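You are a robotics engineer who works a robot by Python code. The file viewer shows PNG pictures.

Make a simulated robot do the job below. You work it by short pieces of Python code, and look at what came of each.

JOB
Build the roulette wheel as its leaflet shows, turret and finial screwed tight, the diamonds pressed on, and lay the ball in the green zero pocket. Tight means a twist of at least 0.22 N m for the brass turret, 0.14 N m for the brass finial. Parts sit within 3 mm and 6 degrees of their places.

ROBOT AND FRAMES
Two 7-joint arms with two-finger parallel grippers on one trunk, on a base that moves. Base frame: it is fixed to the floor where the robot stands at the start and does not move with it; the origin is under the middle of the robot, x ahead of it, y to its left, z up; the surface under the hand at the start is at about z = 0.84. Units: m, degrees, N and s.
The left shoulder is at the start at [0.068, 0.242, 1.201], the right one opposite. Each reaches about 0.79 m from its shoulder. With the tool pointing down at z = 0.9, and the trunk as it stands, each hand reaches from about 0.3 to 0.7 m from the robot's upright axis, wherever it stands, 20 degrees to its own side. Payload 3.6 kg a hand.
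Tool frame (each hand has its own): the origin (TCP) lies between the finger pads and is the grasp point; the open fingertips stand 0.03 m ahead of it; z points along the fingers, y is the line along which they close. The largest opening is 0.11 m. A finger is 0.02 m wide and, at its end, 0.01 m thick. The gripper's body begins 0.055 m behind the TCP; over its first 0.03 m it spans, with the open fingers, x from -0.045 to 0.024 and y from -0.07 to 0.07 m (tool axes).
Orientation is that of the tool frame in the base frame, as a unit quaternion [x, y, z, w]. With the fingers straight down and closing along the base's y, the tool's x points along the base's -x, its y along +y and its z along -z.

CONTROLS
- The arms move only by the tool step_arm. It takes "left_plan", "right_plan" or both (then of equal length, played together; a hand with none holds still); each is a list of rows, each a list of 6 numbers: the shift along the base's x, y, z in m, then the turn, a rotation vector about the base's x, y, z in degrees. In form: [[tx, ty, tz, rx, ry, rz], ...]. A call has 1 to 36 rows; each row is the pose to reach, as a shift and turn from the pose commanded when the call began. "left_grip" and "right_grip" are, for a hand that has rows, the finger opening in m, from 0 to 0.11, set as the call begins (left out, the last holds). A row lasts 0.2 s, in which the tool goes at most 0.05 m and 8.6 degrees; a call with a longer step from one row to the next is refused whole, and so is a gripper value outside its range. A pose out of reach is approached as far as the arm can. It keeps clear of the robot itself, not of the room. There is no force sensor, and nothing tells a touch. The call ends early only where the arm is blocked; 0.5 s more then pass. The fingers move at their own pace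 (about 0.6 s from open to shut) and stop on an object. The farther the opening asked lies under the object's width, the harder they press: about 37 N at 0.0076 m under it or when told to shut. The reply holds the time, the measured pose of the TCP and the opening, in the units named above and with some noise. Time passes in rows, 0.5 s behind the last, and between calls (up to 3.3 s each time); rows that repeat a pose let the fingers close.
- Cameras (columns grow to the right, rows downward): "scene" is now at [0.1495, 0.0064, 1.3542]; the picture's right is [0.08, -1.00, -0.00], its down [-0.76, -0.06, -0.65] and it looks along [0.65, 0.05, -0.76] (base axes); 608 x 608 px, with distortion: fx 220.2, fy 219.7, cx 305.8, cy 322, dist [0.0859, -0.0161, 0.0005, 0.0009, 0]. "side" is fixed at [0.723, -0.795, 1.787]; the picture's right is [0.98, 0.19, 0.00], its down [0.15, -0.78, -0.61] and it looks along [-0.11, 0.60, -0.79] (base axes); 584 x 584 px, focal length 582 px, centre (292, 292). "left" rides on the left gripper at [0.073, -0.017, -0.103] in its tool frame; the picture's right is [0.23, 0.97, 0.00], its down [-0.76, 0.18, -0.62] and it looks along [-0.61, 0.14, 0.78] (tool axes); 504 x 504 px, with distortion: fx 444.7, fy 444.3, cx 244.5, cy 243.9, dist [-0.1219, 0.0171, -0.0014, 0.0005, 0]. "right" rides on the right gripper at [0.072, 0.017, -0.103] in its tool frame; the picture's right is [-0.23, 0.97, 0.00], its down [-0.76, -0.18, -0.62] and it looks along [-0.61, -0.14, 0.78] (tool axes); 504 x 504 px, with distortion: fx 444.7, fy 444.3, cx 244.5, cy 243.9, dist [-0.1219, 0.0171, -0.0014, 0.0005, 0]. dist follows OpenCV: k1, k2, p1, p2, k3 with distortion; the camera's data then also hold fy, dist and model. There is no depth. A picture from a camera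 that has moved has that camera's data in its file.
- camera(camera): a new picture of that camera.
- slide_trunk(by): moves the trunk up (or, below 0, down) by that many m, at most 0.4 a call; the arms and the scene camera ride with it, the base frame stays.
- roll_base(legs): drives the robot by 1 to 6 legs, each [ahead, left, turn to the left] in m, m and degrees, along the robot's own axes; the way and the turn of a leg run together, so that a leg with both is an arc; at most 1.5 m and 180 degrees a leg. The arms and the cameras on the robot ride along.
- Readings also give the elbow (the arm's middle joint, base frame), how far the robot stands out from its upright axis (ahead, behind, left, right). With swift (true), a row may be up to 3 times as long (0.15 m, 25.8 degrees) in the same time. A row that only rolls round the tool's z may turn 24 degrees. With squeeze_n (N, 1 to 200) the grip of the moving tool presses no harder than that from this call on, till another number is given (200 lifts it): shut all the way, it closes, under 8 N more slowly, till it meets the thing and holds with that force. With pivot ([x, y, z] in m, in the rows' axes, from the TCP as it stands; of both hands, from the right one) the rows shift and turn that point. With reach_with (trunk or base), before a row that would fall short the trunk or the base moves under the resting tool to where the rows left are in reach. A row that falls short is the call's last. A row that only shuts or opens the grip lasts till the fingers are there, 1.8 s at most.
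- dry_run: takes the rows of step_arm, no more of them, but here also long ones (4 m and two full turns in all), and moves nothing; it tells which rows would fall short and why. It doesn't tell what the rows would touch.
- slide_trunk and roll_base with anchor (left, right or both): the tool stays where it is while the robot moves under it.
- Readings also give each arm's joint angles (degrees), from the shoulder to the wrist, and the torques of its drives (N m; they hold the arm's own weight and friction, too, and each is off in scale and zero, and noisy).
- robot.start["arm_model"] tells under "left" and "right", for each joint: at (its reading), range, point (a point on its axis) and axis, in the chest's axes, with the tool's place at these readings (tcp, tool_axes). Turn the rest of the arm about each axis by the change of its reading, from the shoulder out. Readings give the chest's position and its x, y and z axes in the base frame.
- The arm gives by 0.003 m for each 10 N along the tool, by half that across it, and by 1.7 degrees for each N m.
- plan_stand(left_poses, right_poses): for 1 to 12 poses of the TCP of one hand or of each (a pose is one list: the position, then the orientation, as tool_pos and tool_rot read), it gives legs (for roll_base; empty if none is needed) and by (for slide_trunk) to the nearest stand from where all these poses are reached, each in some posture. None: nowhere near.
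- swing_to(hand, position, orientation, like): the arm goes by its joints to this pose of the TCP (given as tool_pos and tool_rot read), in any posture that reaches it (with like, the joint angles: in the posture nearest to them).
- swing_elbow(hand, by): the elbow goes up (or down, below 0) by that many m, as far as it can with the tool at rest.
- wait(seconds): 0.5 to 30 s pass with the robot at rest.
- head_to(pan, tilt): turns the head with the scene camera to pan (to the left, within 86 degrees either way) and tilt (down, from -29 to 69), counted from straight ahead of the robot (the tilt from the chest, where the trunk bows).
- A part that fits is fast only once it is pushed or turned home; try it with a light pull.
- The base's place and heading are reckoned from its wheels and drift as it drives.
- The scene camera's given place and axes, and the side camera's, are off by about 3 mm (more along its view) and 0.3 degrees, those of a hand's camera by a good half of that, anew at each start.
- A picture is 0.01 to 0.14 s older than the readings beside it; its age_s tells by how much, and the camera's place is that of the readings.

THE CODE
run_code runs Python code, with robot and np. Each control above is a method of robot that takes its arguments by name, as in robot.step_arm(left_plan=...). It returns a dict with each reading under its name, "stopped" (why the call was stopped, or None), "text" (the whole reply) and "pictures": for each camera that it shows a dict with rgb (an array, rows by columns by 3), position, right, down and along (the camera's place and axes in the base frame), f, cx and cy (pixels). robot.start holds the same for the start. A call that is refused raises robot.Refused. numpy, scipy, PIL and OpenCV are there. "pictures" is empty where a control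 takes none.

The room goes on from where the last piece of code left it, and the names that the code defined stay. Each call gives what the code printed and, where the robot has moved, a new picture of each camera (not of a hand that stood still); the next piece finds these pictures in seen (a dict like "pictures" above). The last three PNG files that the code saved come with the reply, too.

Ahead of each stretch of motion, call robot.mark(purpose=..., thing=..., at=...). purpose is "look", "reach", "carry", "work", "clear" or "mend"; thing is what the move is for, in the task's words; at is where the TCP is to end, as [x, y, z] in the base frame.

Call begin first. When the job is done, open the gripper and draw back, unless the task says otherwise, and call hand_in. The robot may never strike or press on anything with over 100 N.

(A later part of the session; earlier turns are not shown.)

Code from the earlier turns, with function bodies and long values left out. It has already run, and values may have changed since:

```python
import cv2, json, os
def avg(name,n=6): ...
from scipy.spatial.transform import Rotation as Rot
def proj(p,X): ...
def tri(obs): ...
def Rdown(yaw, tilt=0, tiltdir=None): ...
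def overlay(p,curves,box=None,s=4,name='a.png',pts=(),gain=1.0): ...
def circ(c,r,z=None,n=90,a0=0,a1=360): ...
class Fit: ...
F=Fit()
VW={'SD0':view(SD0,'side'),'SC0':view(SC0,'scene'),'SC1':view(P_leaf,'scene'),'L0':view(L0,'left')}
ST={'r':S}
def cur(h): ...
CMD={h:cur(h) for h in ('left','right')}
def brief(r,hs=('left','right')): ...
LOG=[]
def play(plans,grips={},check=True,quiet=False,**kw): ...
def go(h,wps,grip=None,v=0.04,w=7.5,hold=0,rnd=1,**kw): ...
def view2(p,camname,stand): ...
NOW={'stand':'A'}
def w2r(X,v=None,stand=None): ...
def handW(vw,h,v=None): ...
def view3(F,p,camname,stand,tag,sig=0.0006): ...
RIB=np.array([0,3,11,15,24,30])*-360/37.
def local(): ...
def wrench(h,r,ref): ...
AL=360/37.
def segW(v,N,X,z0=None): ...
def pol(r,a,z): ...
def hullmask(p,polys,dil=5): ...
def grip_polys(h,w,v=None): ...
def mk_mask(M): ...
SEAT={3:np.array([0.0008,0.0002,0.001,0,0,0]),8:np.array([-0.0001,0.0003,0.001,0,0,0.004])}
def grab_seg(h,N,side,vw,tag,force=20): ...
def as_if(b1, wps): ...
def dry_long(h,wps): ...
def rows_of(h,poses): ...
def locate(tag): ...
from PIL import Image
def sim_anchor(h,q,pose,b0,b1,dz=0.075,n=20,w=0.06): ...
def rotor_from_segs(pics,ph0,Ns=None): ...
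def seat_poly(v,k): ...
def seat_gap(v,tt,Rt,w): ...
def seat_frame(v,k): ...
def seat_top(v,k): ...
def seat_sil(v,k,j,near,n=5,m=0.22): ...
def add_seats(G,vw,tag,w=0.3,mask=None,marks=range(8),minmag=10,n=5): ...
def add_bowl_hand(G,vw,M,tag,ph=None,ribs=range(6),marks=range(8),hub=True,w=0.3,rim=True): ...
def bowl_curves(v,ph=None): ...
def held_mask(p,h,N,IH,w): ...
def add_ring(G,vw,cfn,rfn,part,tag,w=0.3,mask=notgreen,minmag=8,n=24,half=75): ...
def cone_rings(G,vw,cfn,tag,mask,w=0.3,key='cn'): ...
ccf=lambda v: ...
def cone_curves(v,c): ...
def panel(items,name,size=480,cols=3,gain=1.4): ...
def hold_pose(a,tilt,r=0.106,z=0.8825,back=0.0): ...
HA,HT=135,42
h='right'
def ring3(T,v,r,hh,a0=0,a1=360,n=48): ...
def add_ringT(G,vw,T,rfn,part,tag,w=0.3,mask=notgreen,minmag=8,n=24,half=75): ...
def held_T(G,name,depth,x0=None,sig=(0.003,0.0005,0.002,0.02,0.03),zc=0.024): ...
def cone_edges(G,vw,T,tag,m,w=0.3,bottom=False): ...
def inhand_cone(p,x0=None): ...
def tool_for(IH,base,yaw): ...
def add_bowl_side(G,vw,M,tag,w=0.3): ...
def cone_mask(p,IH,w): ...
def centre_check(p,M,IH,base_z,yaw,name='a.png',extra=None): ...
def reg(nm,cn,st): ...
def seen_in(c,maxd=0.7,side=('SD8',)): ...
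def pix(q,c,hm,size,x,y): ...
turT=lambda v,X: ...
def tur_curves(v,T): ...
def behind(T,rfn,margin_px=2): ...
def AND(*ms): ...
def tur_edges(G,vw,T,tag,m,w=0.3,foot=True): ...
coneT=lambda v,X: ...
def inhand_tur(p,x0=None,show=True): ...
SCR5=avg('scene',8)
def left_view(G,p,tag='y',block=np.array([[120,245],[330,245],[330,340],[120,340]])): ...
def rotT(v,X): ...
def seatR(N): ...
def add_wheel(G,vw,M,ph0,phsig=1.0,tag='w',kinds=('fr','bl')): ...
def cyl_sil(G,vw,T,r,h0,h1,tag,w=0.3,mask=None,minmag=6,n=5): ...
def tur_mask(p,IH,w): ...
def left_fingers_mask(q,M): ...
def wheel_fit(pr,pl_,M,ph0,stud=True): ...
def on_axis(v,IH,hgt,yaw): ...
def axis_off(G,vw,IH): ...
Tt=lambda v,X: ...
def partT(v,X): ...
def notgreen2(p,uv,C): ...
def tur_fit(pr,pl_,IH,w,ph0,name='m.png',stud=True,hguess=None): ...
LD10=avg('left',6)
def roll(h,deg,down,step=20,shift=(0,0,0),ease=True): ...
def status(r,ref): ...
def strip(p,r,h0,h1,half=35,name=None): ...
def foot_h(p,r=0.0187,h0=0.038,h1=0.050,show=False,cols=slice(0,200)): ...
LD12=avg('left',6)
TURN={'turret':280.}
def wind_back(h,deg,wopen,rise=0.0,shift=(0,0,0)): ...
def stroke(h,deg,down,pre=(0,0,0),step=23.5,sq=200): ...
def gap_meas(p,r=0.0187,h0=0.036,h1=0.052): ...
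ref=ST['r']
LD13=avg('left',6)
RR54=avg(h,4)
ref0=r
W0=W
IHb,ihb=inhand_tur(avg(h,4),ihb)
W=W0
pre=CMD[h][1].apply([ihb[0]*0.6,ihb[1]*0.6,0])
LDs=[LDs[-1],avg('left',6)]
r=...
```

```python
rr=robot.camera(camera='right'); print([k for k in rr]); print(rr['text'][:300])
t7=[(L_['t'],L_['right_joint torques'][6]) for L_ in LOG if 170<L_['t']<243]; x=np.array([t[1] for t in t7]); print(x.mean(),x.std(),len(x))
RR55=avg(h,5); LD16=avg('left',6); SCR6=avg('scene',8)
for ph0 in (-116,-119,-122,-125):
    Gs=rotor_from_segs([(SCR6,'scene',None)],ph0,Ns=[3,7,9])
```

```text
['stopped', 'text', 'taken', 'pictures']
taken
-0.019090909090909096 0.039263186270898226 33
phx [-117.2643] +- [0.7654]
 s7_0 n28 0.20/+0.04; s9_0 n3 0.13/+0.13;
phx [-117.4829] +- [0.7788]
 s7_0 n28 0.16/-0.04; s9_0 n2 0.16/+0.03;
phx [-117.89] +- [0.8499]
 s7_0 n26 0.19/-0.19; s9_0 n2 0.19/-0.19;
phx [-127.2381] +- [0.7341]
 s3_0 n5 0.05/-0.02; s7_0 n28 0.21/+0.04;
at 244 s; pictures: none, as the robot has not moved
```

```python
pl0,Rl0=CMD['left']; pl1=pl0+[0,0,-0.0008]
ps=roll(h,9,0.0,step=3,shift=(0,0.0005,0),ease=False)
r=play({'left':[(pl1,Rl0)]*4,'right':[CMD[h]]+ps},quiet=True); status(r,ref0); brief(r)
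SCR7=avg('scene',8); RR56=avg(h,5)
d=np.abs(SCR7['rgb'].astype(float)-SCR6['rgb']).max(2)
Image.fromarray(np.hstack([SCR6['rgb'][290:430,235:375],SCR7['rgb'][290:430,235:375]])).resize((1400,700),Image.BICUBIC).save('m.png')
```

```text
F [-1.1  4.2 -0.9] j7 tau 0.14 left F [-0.5 -0.2  6.8] elbow [0.6127, -0.1295, 1.1804] leaf 0.070
left pos [0.3578 0.1711 0.9136] yaw -44.8 z-axis [ 0.479 -0.469 -0.742] w 0.0698 err mm [1.1 1.5 1.8] 
   q [51.6, 21.0, -77.7, 97.7, 89.2, -62.6, -17.8] tau [9.03, -0.51, 4.24, 1.94, -0.22, -0.24, -0.12] elbow [-0.014, 0.3226, 1.0736]
right pos [0.4376 0.0908 0.9475] yaw -123.1 z-axis [ 0.019 -0.006 -1.   ] w 0.037 err mm [ 0.2  0.8 -0.1] 
   q [71.4, 46.7, -91.8, 124.7, -146.3, 102.4, 45.6] tau [9.66, 2.92, 5.43, 2.08, 0.12, 0.61, 0.14] elbow [0.6127, -0.1295, 1.1804]
t 244.8 base [0.0958, -0.0886, 54.6] chest [0.1097, -0.0631, 1.2753] stopped: None
at 245 s; pictures: scene, right, side, m.png
```

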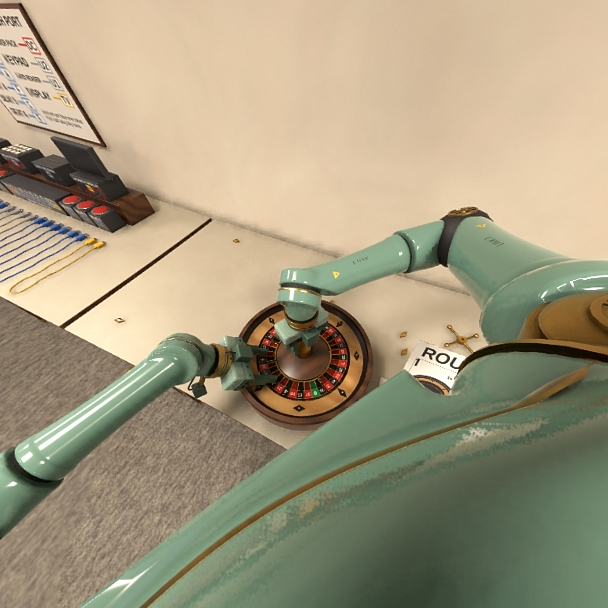

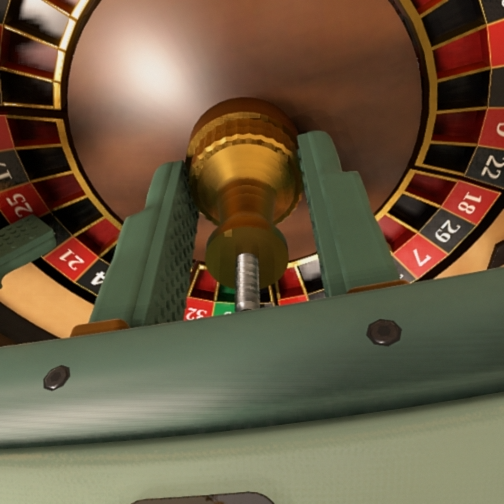

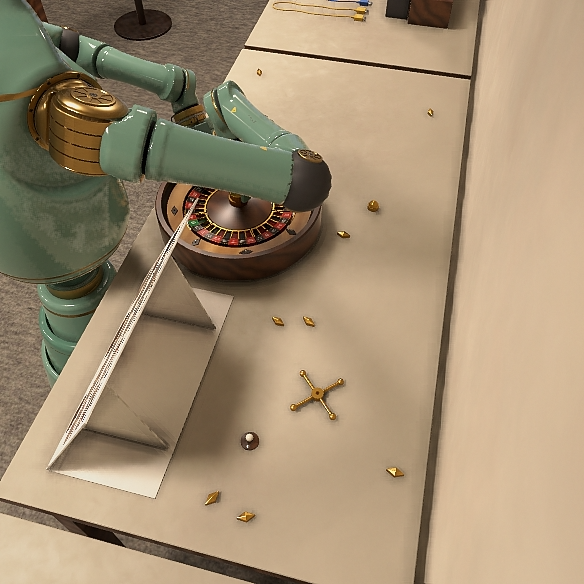

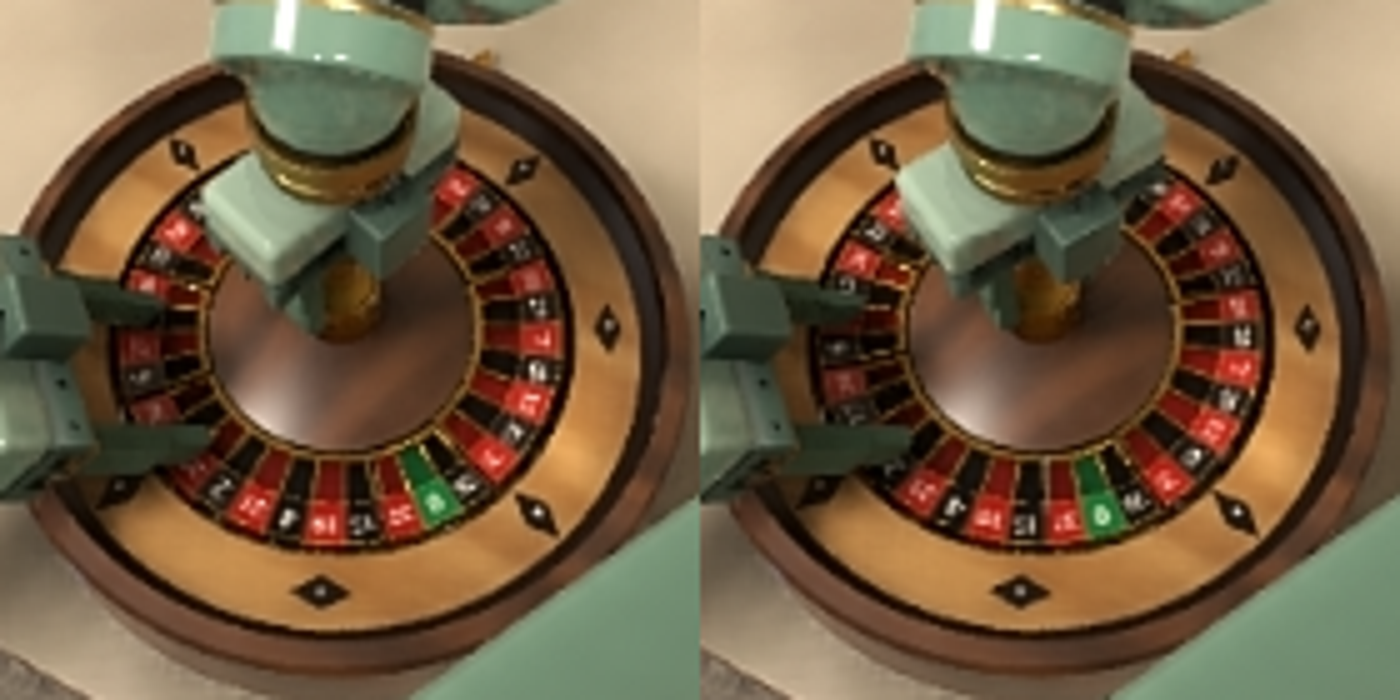

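```python
pl0,Rl0=CMD['left']; pl1=pl0+[0,0,-0.0023]
p0,R0=CMD[h]; p1=p0+[-0.0003,0.0006,-0.0002]
r=play({'left':[(pl0+[0,0,-0.0012],Rl0),(pl1,Rl0)],'right':[(p1,R0)]*2},quiet=True); status(r,ref0)
RR57=avg(h,5)
r=play({h:roll(h,6,0.0,step=2,ease=False)},quiet=True); status(r,ref0); brief(r)
RR58=avg(h,5); SCR8=avg('scene',8)
def ring_profile(p,camn,r0=0.103,r1=0.114,z=0.884):
    q=view2(p,camn,NOW['stand'])(F.v); a=np.radians(np.arange(0,360,0.1)); rs=np.linspace(r0,r1,12)
    X=np.stack([F.v['B'][0]+rs[:,None]*np.cos(a),F.v['B'][1]+rs[:,None]*np.sin(a),np.full((12,len(a)),z)],-1); uv=proj(q,X).astype(np.float32)
    return cv2.remap(p['rgb'],uv[...,0],uv[...,1],cv2.INTER_CUBIC).astype(float)
def ring_turn(pa,pb,a0=200,a1=330,rng=4.5,guess=0):
    A=ring_profile(pa,'scene').mean(0); Bq=ring_profile(pb,'scene').mean(0); i=np.arange(a0*10,a1*10); ds=np.arange(int((guess-rng)*10),int((guess+rng)*10)+1)
    e=[((A[i%3600]-Bq[(i+d)%3600])**2).mean() for d in ds]; return ds[int(np.argmin(e))]/10,round(min(e))
print('rotor turned',ring_turn(SCR6,SCR7,guess=-9),ring_turn(SCR7,SCR8,guess=-3),ring_turn(SCR5,SCR6,guess=-6))
```

```text
F [ 1.5  2.7 -1.2] j7 tau 0.01 left F [ 0.  -0.9  8.7] elbow [0.6126, -0.1297, 1.1829] leaf 0.070
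F [ 2.7  2.8 -1. ] j7 tau 0.15 left F [ 0.9 -0.8  8.2] elbow [0.6134, -0.1302, 1.1749] leaf 0.068
left pos [0.3584 0.1696 0.913 ] yaw -44.7 z-axis [ 0.482 -0.467 -0.741] w 0.0702 err mm [1.7 0.  3.5] 
   q [51.5, 20.8, -77.6, 97.4, 89.2, -62.4, -18.1] tau [8.76, 0.21, 3.58, 1.36, -0.34, -0.64, -0.13] elbow [-0.0117, 0.3233, 1.0667]
right pos [0.4376 0.0913 0.9475] yaw -128.4 z-axis [ 0.02  -0.013 -1.   ] w 0.037 err mm [0.5 0.7 0.1] 
   q [70.7, 46.4, -90.9, 124.3, -146.7, 103.5, 50.1] tau [9.19, 1.58, 5.96, 2.65, 0.57, 0.22, 0.15] elbow [0.6134, -0.1302, 1.1749]
t 246.3 base [0.0958, -0.0886, 54.6] chest [0.11, -0.0635, 1.2753] stopped: None
rotor turned (np.float64(-9.3), 171) (np.float64(-5.3), 104) (np.float64(-6.9), 358)
at 246 s; pictures: scene, right, side
```

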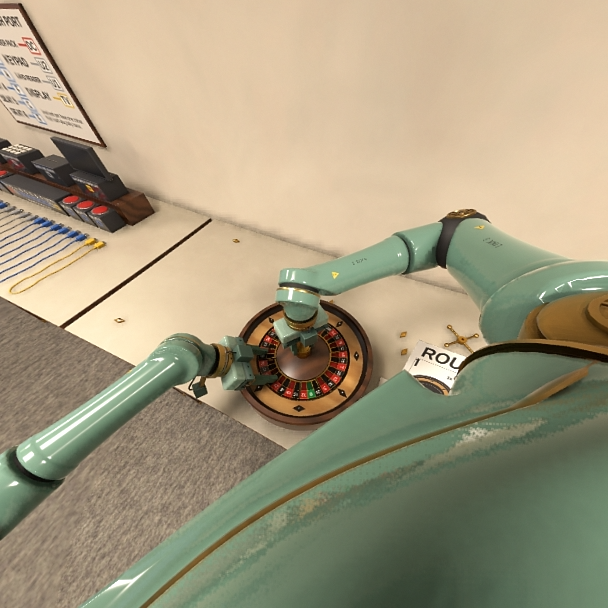

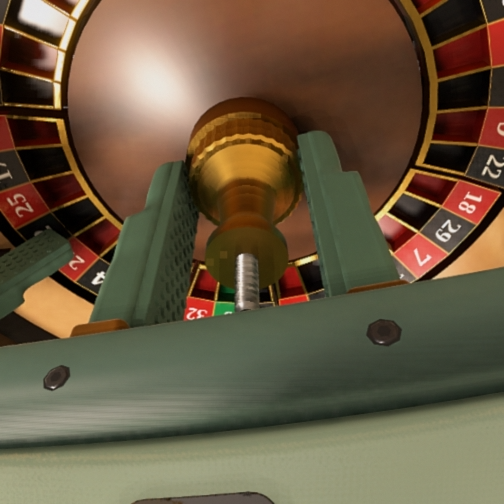

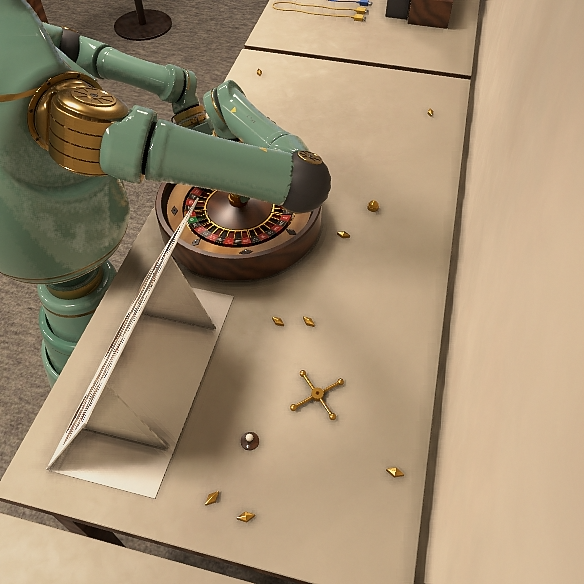

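```python
print(RIB,AL)
v=F.v; q=VW['RR22'](v); cs=[]
for k in (5,6,7):
    a=(k-4.5)*AL
    for hh in (0.0108,0.002,0.004):
        cs.append(segW(v,9,np.array([pol(0.078,a,hh),pol(0.097,a,hh)])))
    cs+= [cs[-1]]*3
im=overlay(q,cs,(90,30,300,200),6,'a.png',gain=1.8)
G,vw,vl=wheel_fit(RR58,None,tur_mask(RR58,IHb,W),-132.5); print({n:(G.v['s%d'%n][:3]*1e3).round(1) for n in SEAT})
```

```text
[   0.      -29.1892 -107.027  -145.9459 -233.5135 -291.8919] 9.72972972972973
rt [-0.0003  0.0001  0.0001 -0.0014 -0.0084] +- [0.0005 0.0005 0.0006 0.0111 0.0123]
phx [-132.0119] +- [0.2918]
co [0.     0.0002] +- [0.0005 0.0004]
 bin n15 0.13/+0.03; bout n3 0.51/-0.51; w3 n2 0.14/+0.09; w8 n27 0.11/+0.02; w4 n8 0.08/-0.08; w6 n20 0.04/+0.02; w7 n17 0.05/-0.00; col n2 0.70/+0.70;
{3: array([0.8, 0.2, 1. ]), 8: array([-0.2,  0.5,  0.9]), 4: array([ 0.8, -0.5,  0.8]), 6: array([ 0.4, -0.2,  0.6]), 9: array([0.2, 0.3, 0.6]), 7: array([-0.9,  0.2,  0.6])}
at 246 s; pictures: a.png
```

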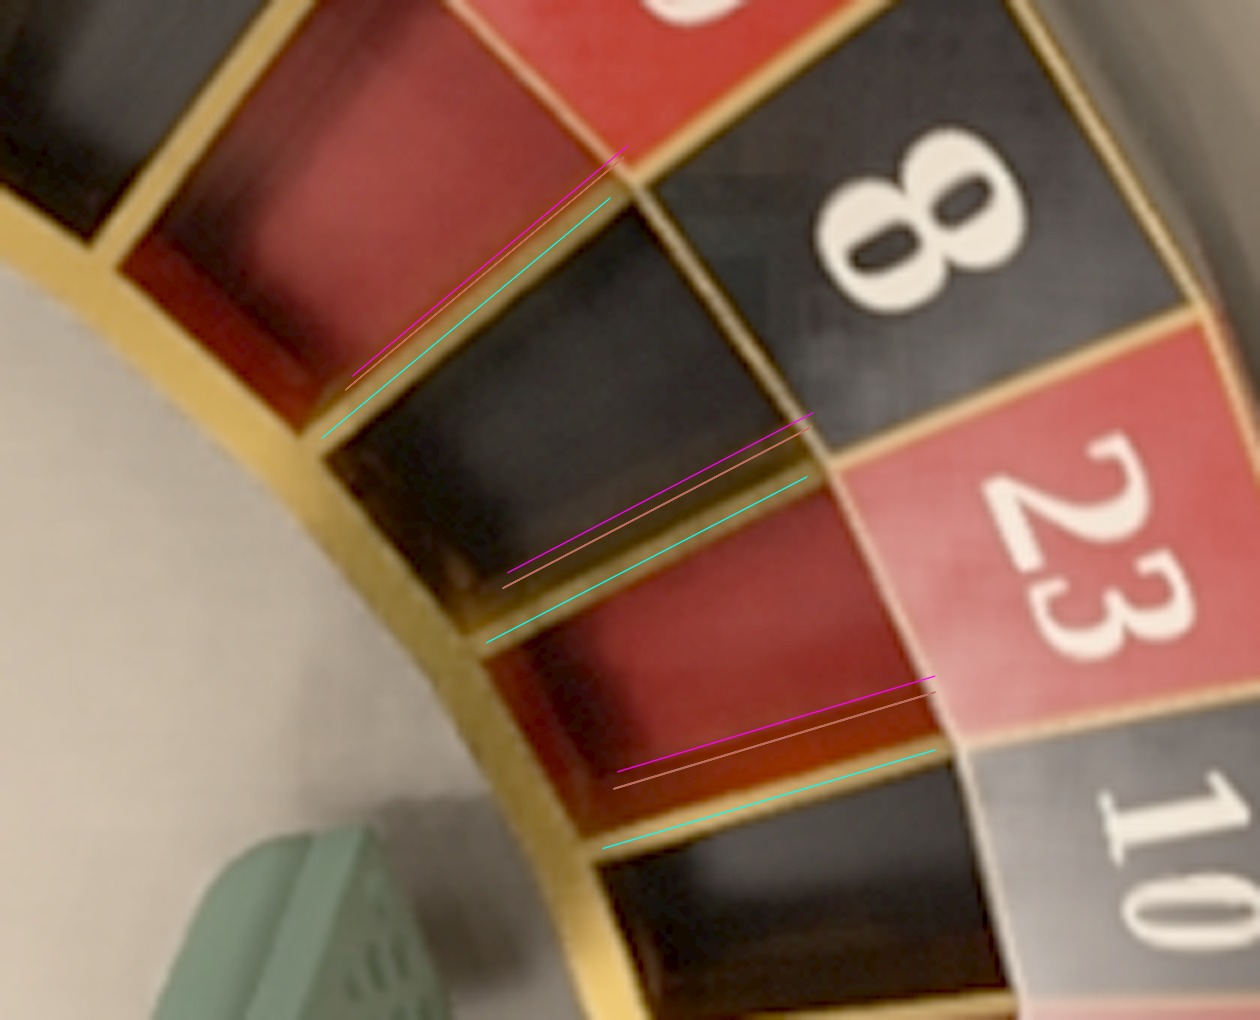

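```python
PH=G.v['phx'][0]
def fret_pose(v,j,hgt,r=0.0885,tilt=HT):
    """left tool pose with the fingertips' lower edges either side of fret j of the 8-segment"""
    a=(j-4)*AL; T=seatR(8); e=T(v,np.array([pol(r,a,hgt),pol(r+0.01,a,hgt)])); ang=np.degrees(np.arctan2(*(e[1]-e[0])[1::-1]))
    R=Rdown(ang-180,tilt,ang+180); return e[0]-R.apply([0.0097,0,0.03]),R,ang
v0={k:x.copy() for k,x in G.v.items()}; v0['rt'][:]=0
fp,fR,ang=fret_pose(v0,2,0.0108+0.003); print(fp,ang)
pl0,Rl0=CMD['left']
GL2=local(); vl=left_view(GL2,avg('left',5)); GL2.solve((5,2.5,1.2),show=('n_y',)); t_,R_=handW(vl,'left',GL2.v)
offL=np.array([0.0014,0.0,0.0004])   # the free arm's usual miss here
tgt=w2r(fp)-offL+ (cur('left')[0]-w2r(t_))*0.5; print(tgt,(cur('left')[0]-w2r(t_))*1e3)
robot.mark(purpose="work", thing="rotor (hold it still for the turret)", at=list(tgt-[0,0,0.007]))
play({'left':[(pl0+[0,0,0.004],Rl0),(pl0+[0,0,0.009],Rl0)]},quiet=True)
r=go('left',[(tgt+[0,0,0.006],fR,0.008),(tgt,None,0.003)],grip=0.004); refL2=r; status(r,ref0)
LD17=avg('left',6); RR59=avg(h,5); SCR9=avg('scene',8)
Image.fromarray(np.hstack([cv2.resize(LD17['rgb'][30:270,130:370][::-1,::-1],(700,700),interpolation=cv2.INTER_CUBIC),cv2.resize(SCR9['rgb'][330:400,245:315],(700,700),interpolation=cv2.INTER_CUBIC)])).save('m.png')
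```

```text
[0.3594 0.1545 0.9144] 140.7139878924392
n_y [ 0.     -0.      0.0001 -0.0005 -0.      0.0005] +- [0.0008 0.0008 0.0008 0.0006 0.0003 0.0011]
[0.3582 0.154  0.9144] [-1.4948 -0.3302  0.7673]
left pos [0.3598 0.1543 0.9133] yaw -39.5 z-axis [ 0.517 -0.423 -0.744] w 0.0032 err mm [ 1.6  0.3 -1.1] 
   q [49.9, 20.5, -78.4, 101.3, 80.4, -61.3, -7.3] tau [9.75, -2.49, 6.32, 3.54, 0.2, 0.49, -0.11] elbow [-0.0144, 0.3162, 1.0654]
t 248.6 base [0.0958, -0.0886, 54.6] chest [0.1104, -0.0634, 1.2753] stopped: None
F [ 2.9  0.6 -0.7] j7 tau -0.01 left F [-1.9  1.1  1.8] elbow [0.6124, -0.1337, 1.1788] leaf 0.068
at 249 s; pictures: scene, left, side, m.png
```

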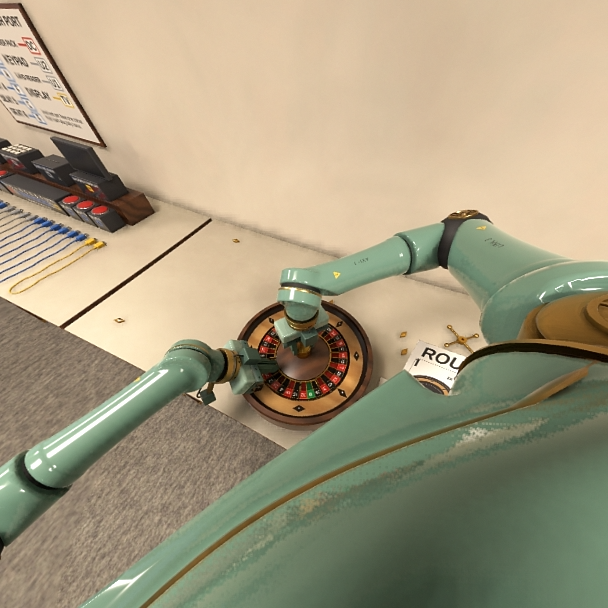

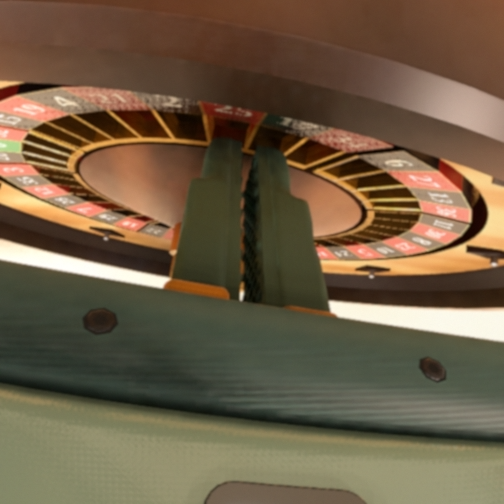

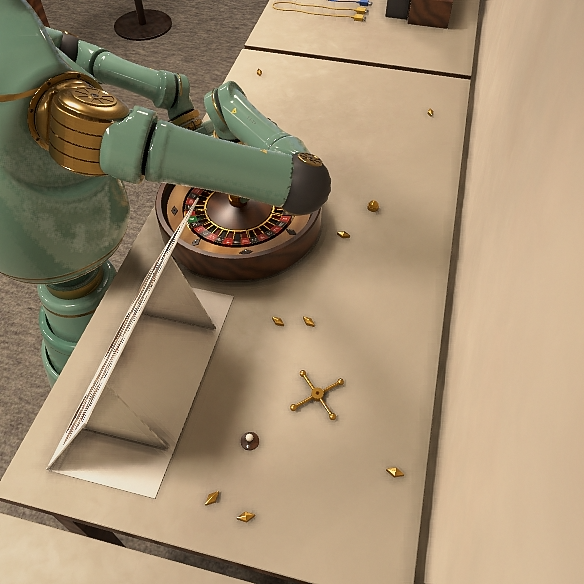

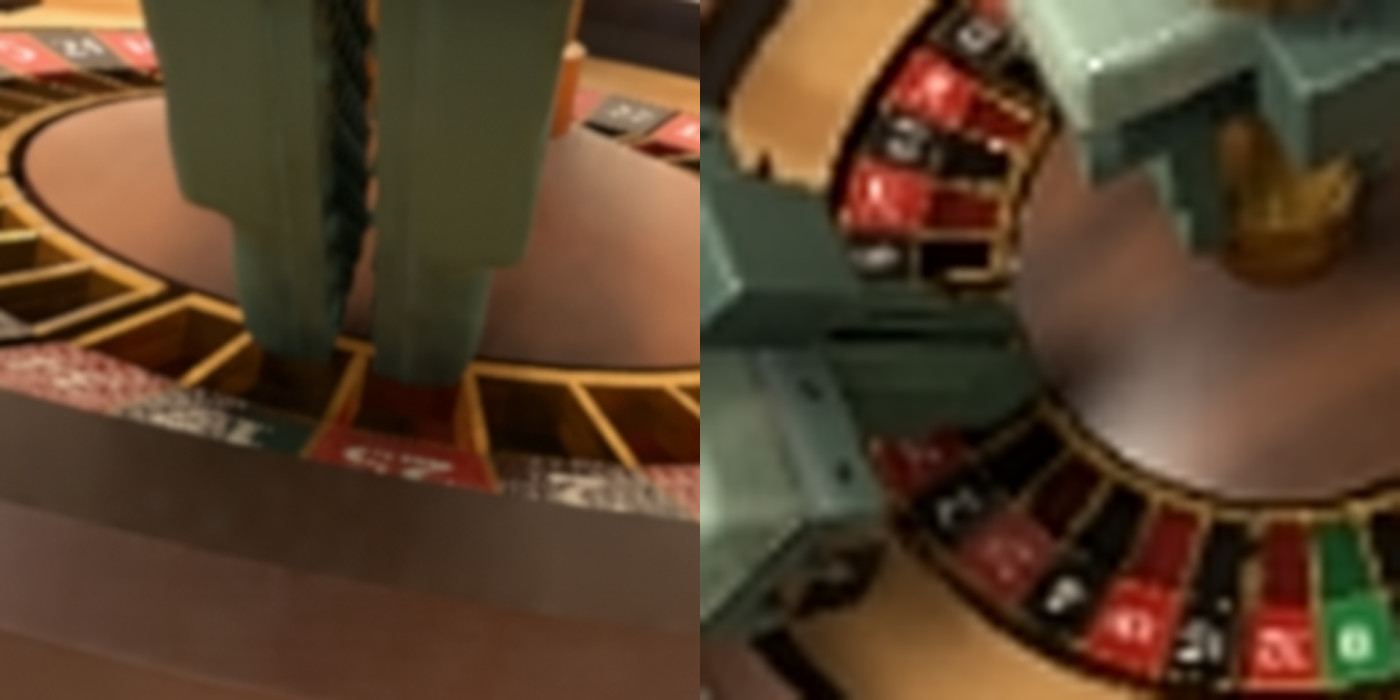

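```python
def left_fret_fit(p,w,ph0,name='a.png'):
    G=local(); vl=view3(G,p,'left',NOW['stand'],'y',0.0015); q=vl(G.v)
    rimc=proj(q,circ(G.v['B'],0.168,0.909,n=40,a0=140.7-45,a1=140.7+45)); rimp=np.r_[rimc,[[rimc[-1,0],-50],[rimc[0,0],-50]]]
    M=hullmask(p,grip_polys('left',w)+[proj(q,np.r_[circ(G.v['B'],0.022,0.897),circ(G.v['B'],0.03,0.95)])],3); M2=np.zeros_like(M); cv2.fillPoly(M2,[np.round(rimp).astype(np.int32)],1); M=np.maximum(M,cv2.dilate(M2,np.ones((5,5),np.uint8))); m=mk_mask(M)
    add_ring(G,vl,lambda v:np.r_[v['B'],0],lambda v:v['ap_in'],'far','yin',0.3,m,minmag=12,n=70,half=125)
    add_seats(G,vl,'ymk',0.3,m,marks=[0,1,4,5,6,7]); add_wheel(G,vl,M,ph0,0.5,kinds=('fr','iw'))
    G.solve((5,2.5,1.2),show=('rt','phx','n_y','s8')); G.report(); q=vl(G.v); v=G.v
    if name:
        cs=[seatR(8)(v,np.array([pol(0.0756,(j-4)*AL,0.0107),pol(0.098,(j-4)*AL,0.0107)])) for j in range(1,5)]
        im=overlay(q,cs,(130,60,370,220),5,None,gain=1.4); Image.fromarray(im[::-1,::-1]).save(name)
    return G,vl
GL,vl=left_fret_fit(LD17,0.0032,PH); t_,R_=handW(vl,'left',GL.v); fp,fR,ang=fret_pose(GL.v,2,0.0108-0.004)
print('to go rad/tang/z',(Rot.from_euler('z',-ang,degrees=True).apply(fp-t_)*1e3).round(2),np.degrees((fR*R_.inv()).as_rotvec()).round(2))
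```

```text
n_y [ 0.0001  0.0001  0.0002  0.0011 -0.0002  0.    ] +- [0.0008 0.0008 0.0007 0.0004 0.0003 0.0007]
rt [-0.      0.     -0.     -0.0043 -0.0108] +- [0.0005 0.0004 0.0003 0.0039 0.0047]
phx [-132.2067] +- [0.2892]
s8 [-0.0002  0.0005  0.0009  0.0002 -0.0002  0.0046] +- [0.0005 0.0004 0.0003 0.0027 0.003  0.0047]
 yin n35 0.27/+0.09; ymk n47 0.29/-0.29; w3 n17 0.30/+0.26; w8 n43 0.18/+0.03; w4 n25 0.30/-0.20; w9 n29 0.24/+0.13; w7 n14 0.21/+0.09;
to go rad/tang/z [ 0.03 -0.1  -6.81] [ 0.09 -0.08  0.26]
at 249 s; pictures: a.png
```

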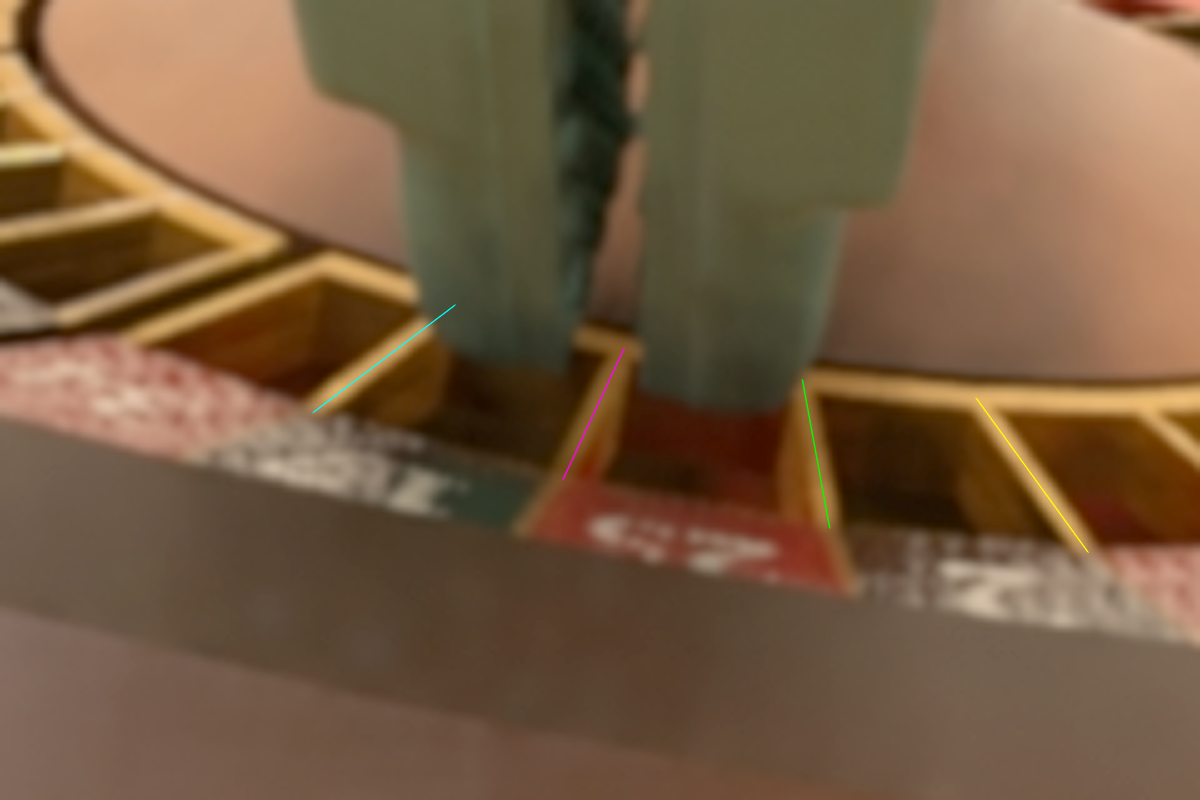

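```python
pl0,Rl0=CMD['left']
r=go('left',[(pl0+[0,0,-0.0072],None,0.003)]); fL=wrench('left',r,refL2); print('left F',fL)
LD18=avg('left',6); GL,vl=left_fret_fit(LD18,0.0032,PH); t_,R_=handW(vl,'left',GL.v); fp,fR,ang=fret_pose(GL.v,2,0.0108-0.004)
d=Rot.from_euler('z',-ang,degrees=True).apply(fp-t_); print('to go rad/tang/z',(d*1e3).round(2))
if fL[2]<3 and abs(d[2])<0.0015 and abs(d[1])<0.0012:
    refL2=r; r=play({'left':[CMD['left']]*2},{'left':0.0},squeeze_n=20); print('left F',wrench('left',r,refL2),'j7',r['right_joint torques'][6])
```

```text
left pos [0.3607 0.1536 0.9076] yaw -39.6 z-axis [ 0.517 -0.426 -0.742] w 0.0032 err mm [ 2.5 -0.4  0.4] 
   q [49.2, 20.3, -78.5, 100.4, 80.0, -60.5, -8.4] tau [9.6, -1.5, 6.21, 3.57, 0.19, 0.48, -0.1] elbow [-0.0181, 0.3168, 1.0592]
t 249.7 base [0.0958, -0.0886, 54.6] chest [0.1103, -0.0634, 1.2753] stopped: None
left F [ 1.3 -0.6 -0.4]
n_y [ 0.0001  0.      0.0001 -0.     -0.0004  0.0009] +- [0.0008 0.0008 0.0007 0.0004 0.0003 0.0007]
rt [-0.0001  0.     -0.0001 -0.0019 -0.011 ] +- [0.0005 0.0004 0.0004 0.005  0.0058]
phx [-131.9816] +- [0.3494]
s8 [-0.0002  0.0006  0.0009  0.0001 -0.0001  0.0046] +- [0.0005 0.0004 0.0003 0.0029 0.003  0.0049]
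 yin n34 0.25/+0.17; ymk n46 0.33/-0.33; w3 n16 0.17/+0.16; w8 n29 0.23/+0.12; w4 n20 0.24/-0.19; w9 n22 0.13/+0.07; w7 n3 0.66/-0.60;
to go rad/tang/z [-0.18 -0.42 -0.06]
left pos [0.3606 0.1538 0.9076] yaw -39.5 z-axis [ 0.518 -0.424 -0.743] w 0.0 err mm [ 2.4 -0.2  0.4] 
   q [49.2, 20.4, -78.5, 100.4, 80.0, -60.5, -8.4] tau [9.77, -1.74, 5.95, 3.49, 0.21, 0.28, -0.01] elbow [-0.0181, 0.3168, 1.0592]
t 250.3 base [0.0958, -0.0886, 54.5] chest [0.1103, -0.0635, 1.2753] stopped: None
left F [ 0.6 -0.   0.3] j7 0.02
at 250 s; pictures: scene, left, side, a.png
```

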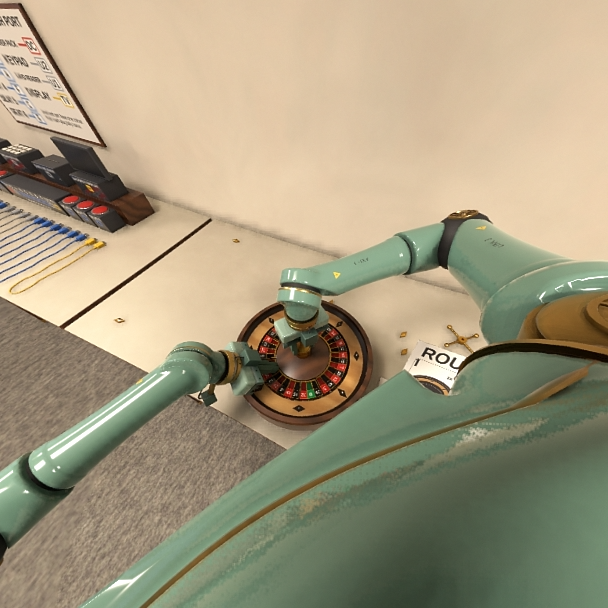

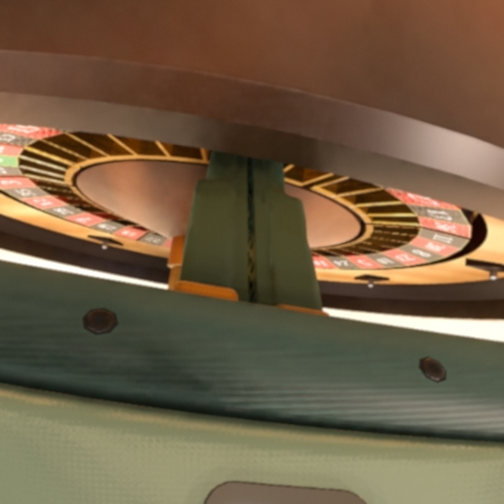

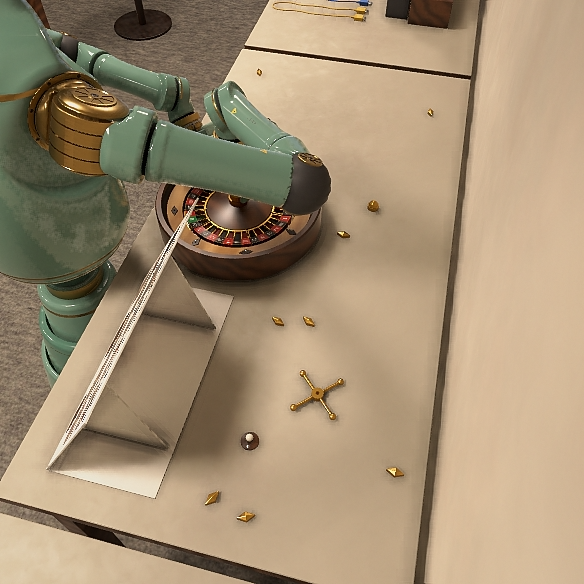

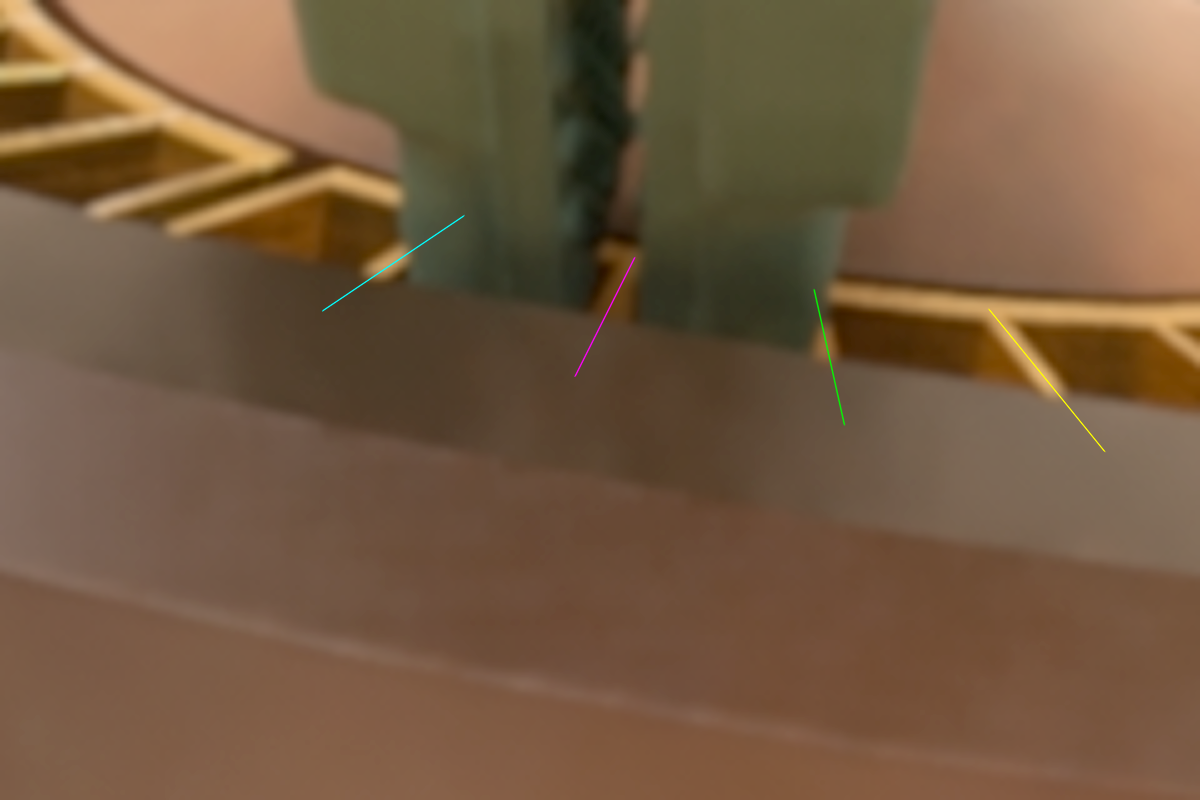

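```python
robot.mark(purpose="work", thing="turret", at=list(CMD[h][0]))
SCRa=avg('scene',6); refL2=r; hist=[]
for k,dg in enumerate([2.5,2.5,3,4,5,6]):
    r=play({h:roll(h,dg,0.0,step=3,ease=False)},quiet=True); TURN['turret']+=dg
    fL=wrench('left',r,refL2); t7=r['right_joint torques'][6]+0.02
    print('turned',dg,'j7 %.2f'%t7,'left F',fL,'left moment %.2f'%(-(fL[:2]@pol(1,ang+90,0)[:2])*0.0885),'right F',wrench(h,r,ref0),'rotor',ring_turn(SCRa,avg('scene',4),guess=-2)); hist.append(t7)
    if t7>0.36: break
```

```text
turned 2.5 j7 0.35 left F [1.  1.9 0.8] left moment 0.19 right F [ 2.1  2.4 -0.7] rotor (np.float64(-0.7), 72)
turned 2.5 j7 0.35 left F [2. 2. 0.] left moment 0.25 right F [ 1.8  1.8 -0. ] rotor (np.float64(-0.8), 77)
turned 3 j7 0.44 left F [2.1 2.5 0.2] left moment 0.29 right F [ 0.9  1.6 -0.6] rotor (np.float64(-1.0), 74)
at 252 s; pictures: scene, right, side
```

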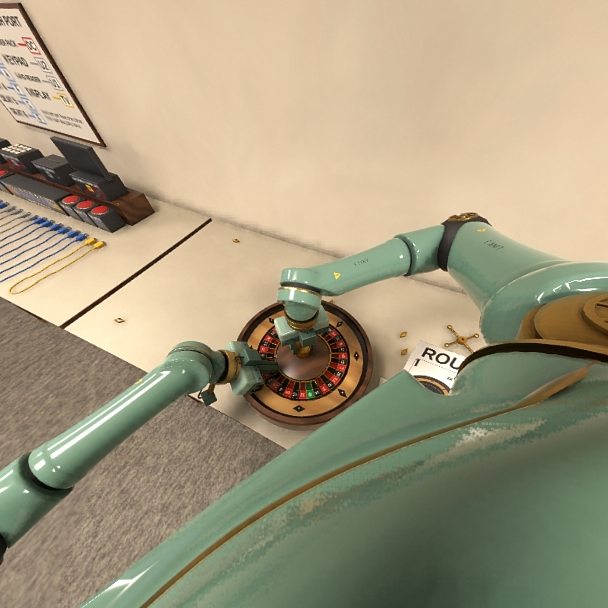

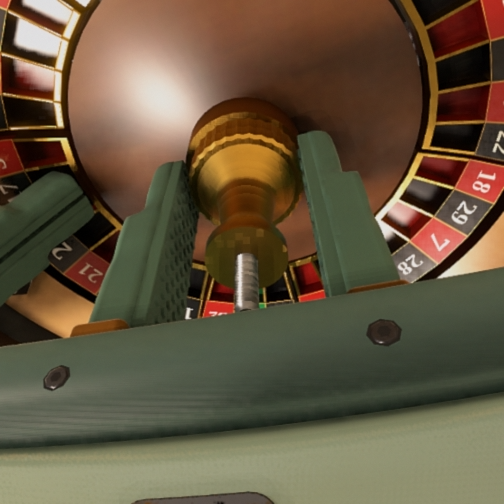

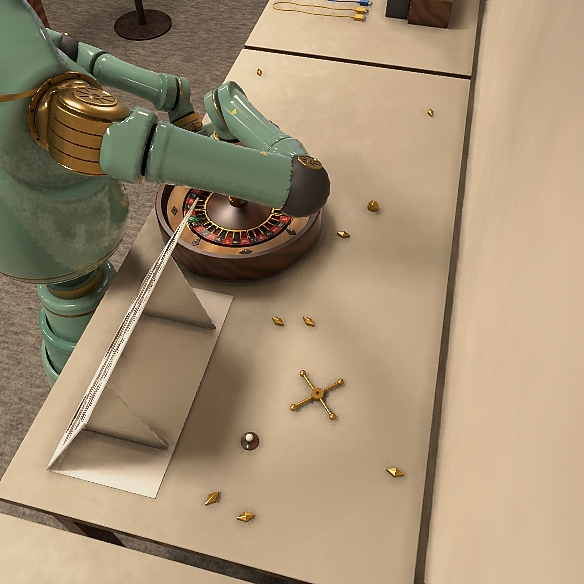

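```python
RR60=avg(h,6)
Image.fromarray(np.hstack([cv2.resize((255*(p['rgb'][90:230,175:315]/255.)**0.6).astype(np.uint8),(660,660),interpolation=cv2.INTER_CUBIC) for p in (RR59,RR60)])).save('a.png')
for i in range(39,61): reg('RR%d'%i,'right','R3')
reg('SD9','side',None)
c=np.array([0.6766,-0.3115,0.847]); nms=seen_in(c,side=('SD9',)); print(nms)
panel([(VW[nm](F.v),[],c,0.065) for nm in nms[:6]],'m.png',size=480,cols=3)
```

```text
['RR0', 'RR27', 'RR28', 'RA0', 'R0', 'SD9']
at 252 s; pictures: a.png, m.png
```

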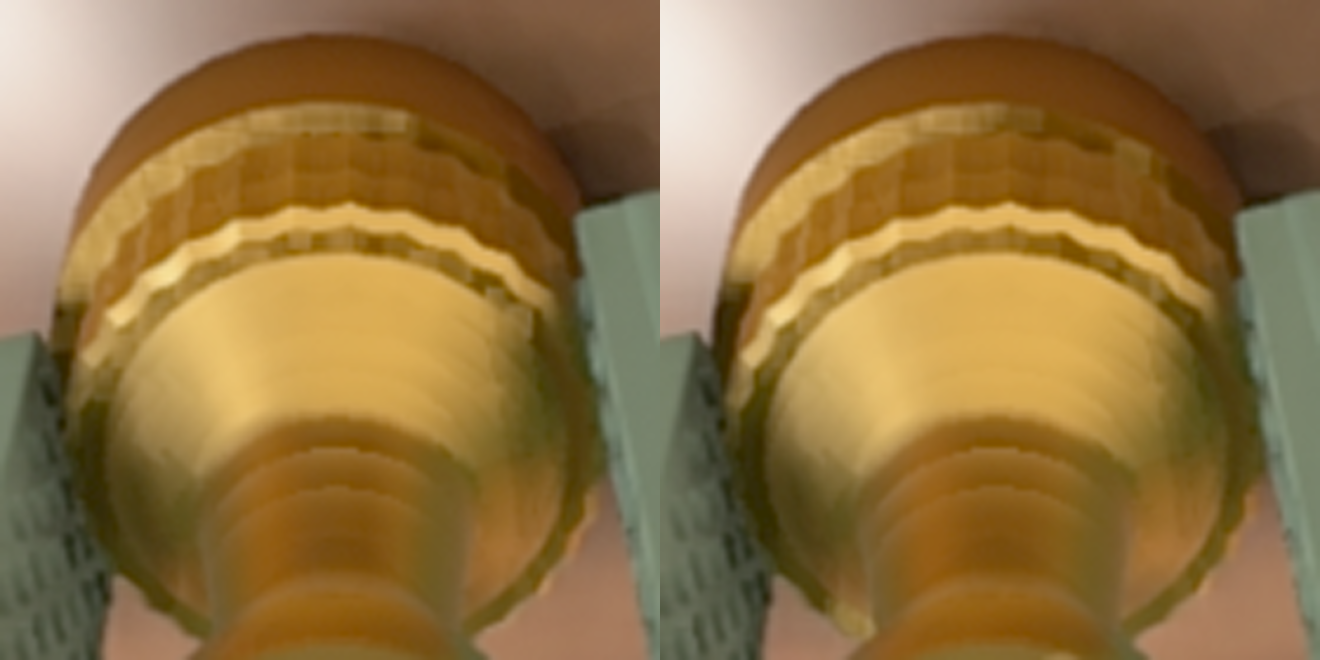

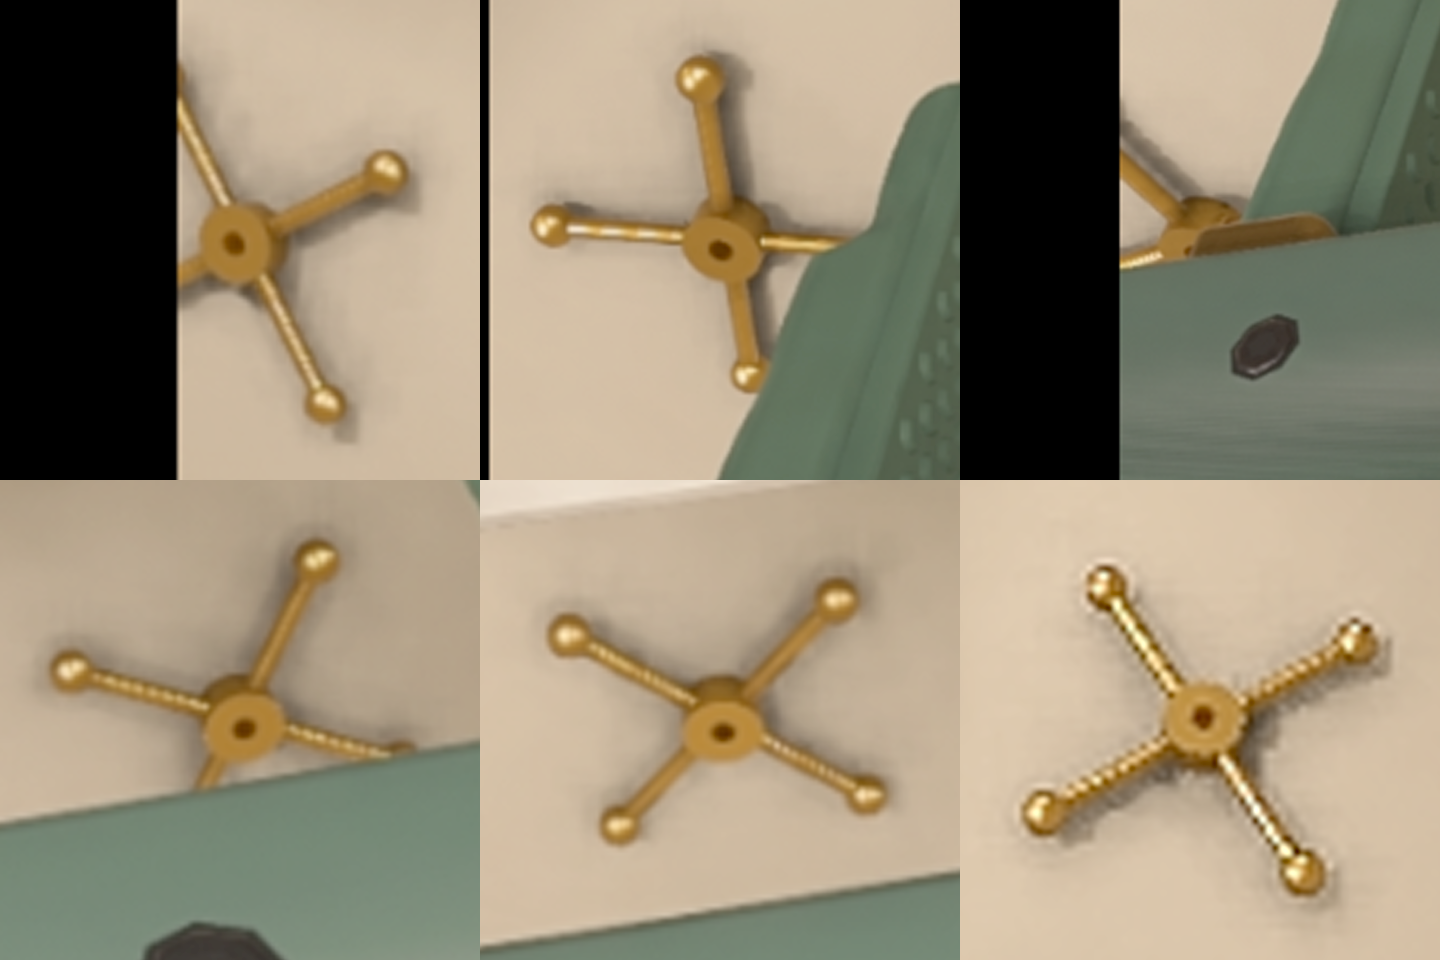

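```python
F.par('cx',[0.6766,-0.3115,40.],[0.005,0.005,20.]); F.par('cxs',[0.011,0.012,0.0034,0.05,0.006,0.006,0.003],[0.002]*7)  # hub r, hub h, hole r, arm length, ball r, arm height, arm r
Q={nm:VW[nm](F.v) for nm in nms}
for xy in [[('SD9',(1105,585)),('R0',(835,598)),('RA0',(316,561)),('RR27',(700,78))],[('SD9',(1043,812)),('R0',(568,635)),('RA0',(71,670)),('RR27',(551,225))],[('SD9',(1302,872)),('R0',(619,825))],[('SD9',(1357,640)),('R0',(866,793))]]:
    X,e=tri([(Q[n],pix(Q[n],c,0.065,480,*p_)) for n,p_ in xy]); d=X[:2]-c[:2]; print(X,np.hypot(*d),np.degrees(np.arctan2(d[1],d[0])),np.round(e,1).tolist())
```

```text
[ 0.6435 -0.2739  0.8448] 0.05012580856829717 131.39542869935013 [[0.2, 0.3], [0.2, 0.0], [0.3, 0.1], [-1.0, -0.4]]
[ 0.6391 -0.3446  0.8449] 0.04997181360296239 -138.5850929073946 [[0.2, 0.1], [0.0, -0.2], [0.2, 0.3], [-0.6, -0.4]]
[ 0.7094 -0.3488  0.8455] 0.04970933479831044 -48.64886035669632 [[0.1, -0.1], [-0.2, -0.1]]
[ 0.7141 -0.2779  0.845 ] 0.050326590536784954 41.8940524538016 [[-0.1, 0.1], [0.2, 0.1]]
at 252 s; pictures: none, as the robot has not moved
```

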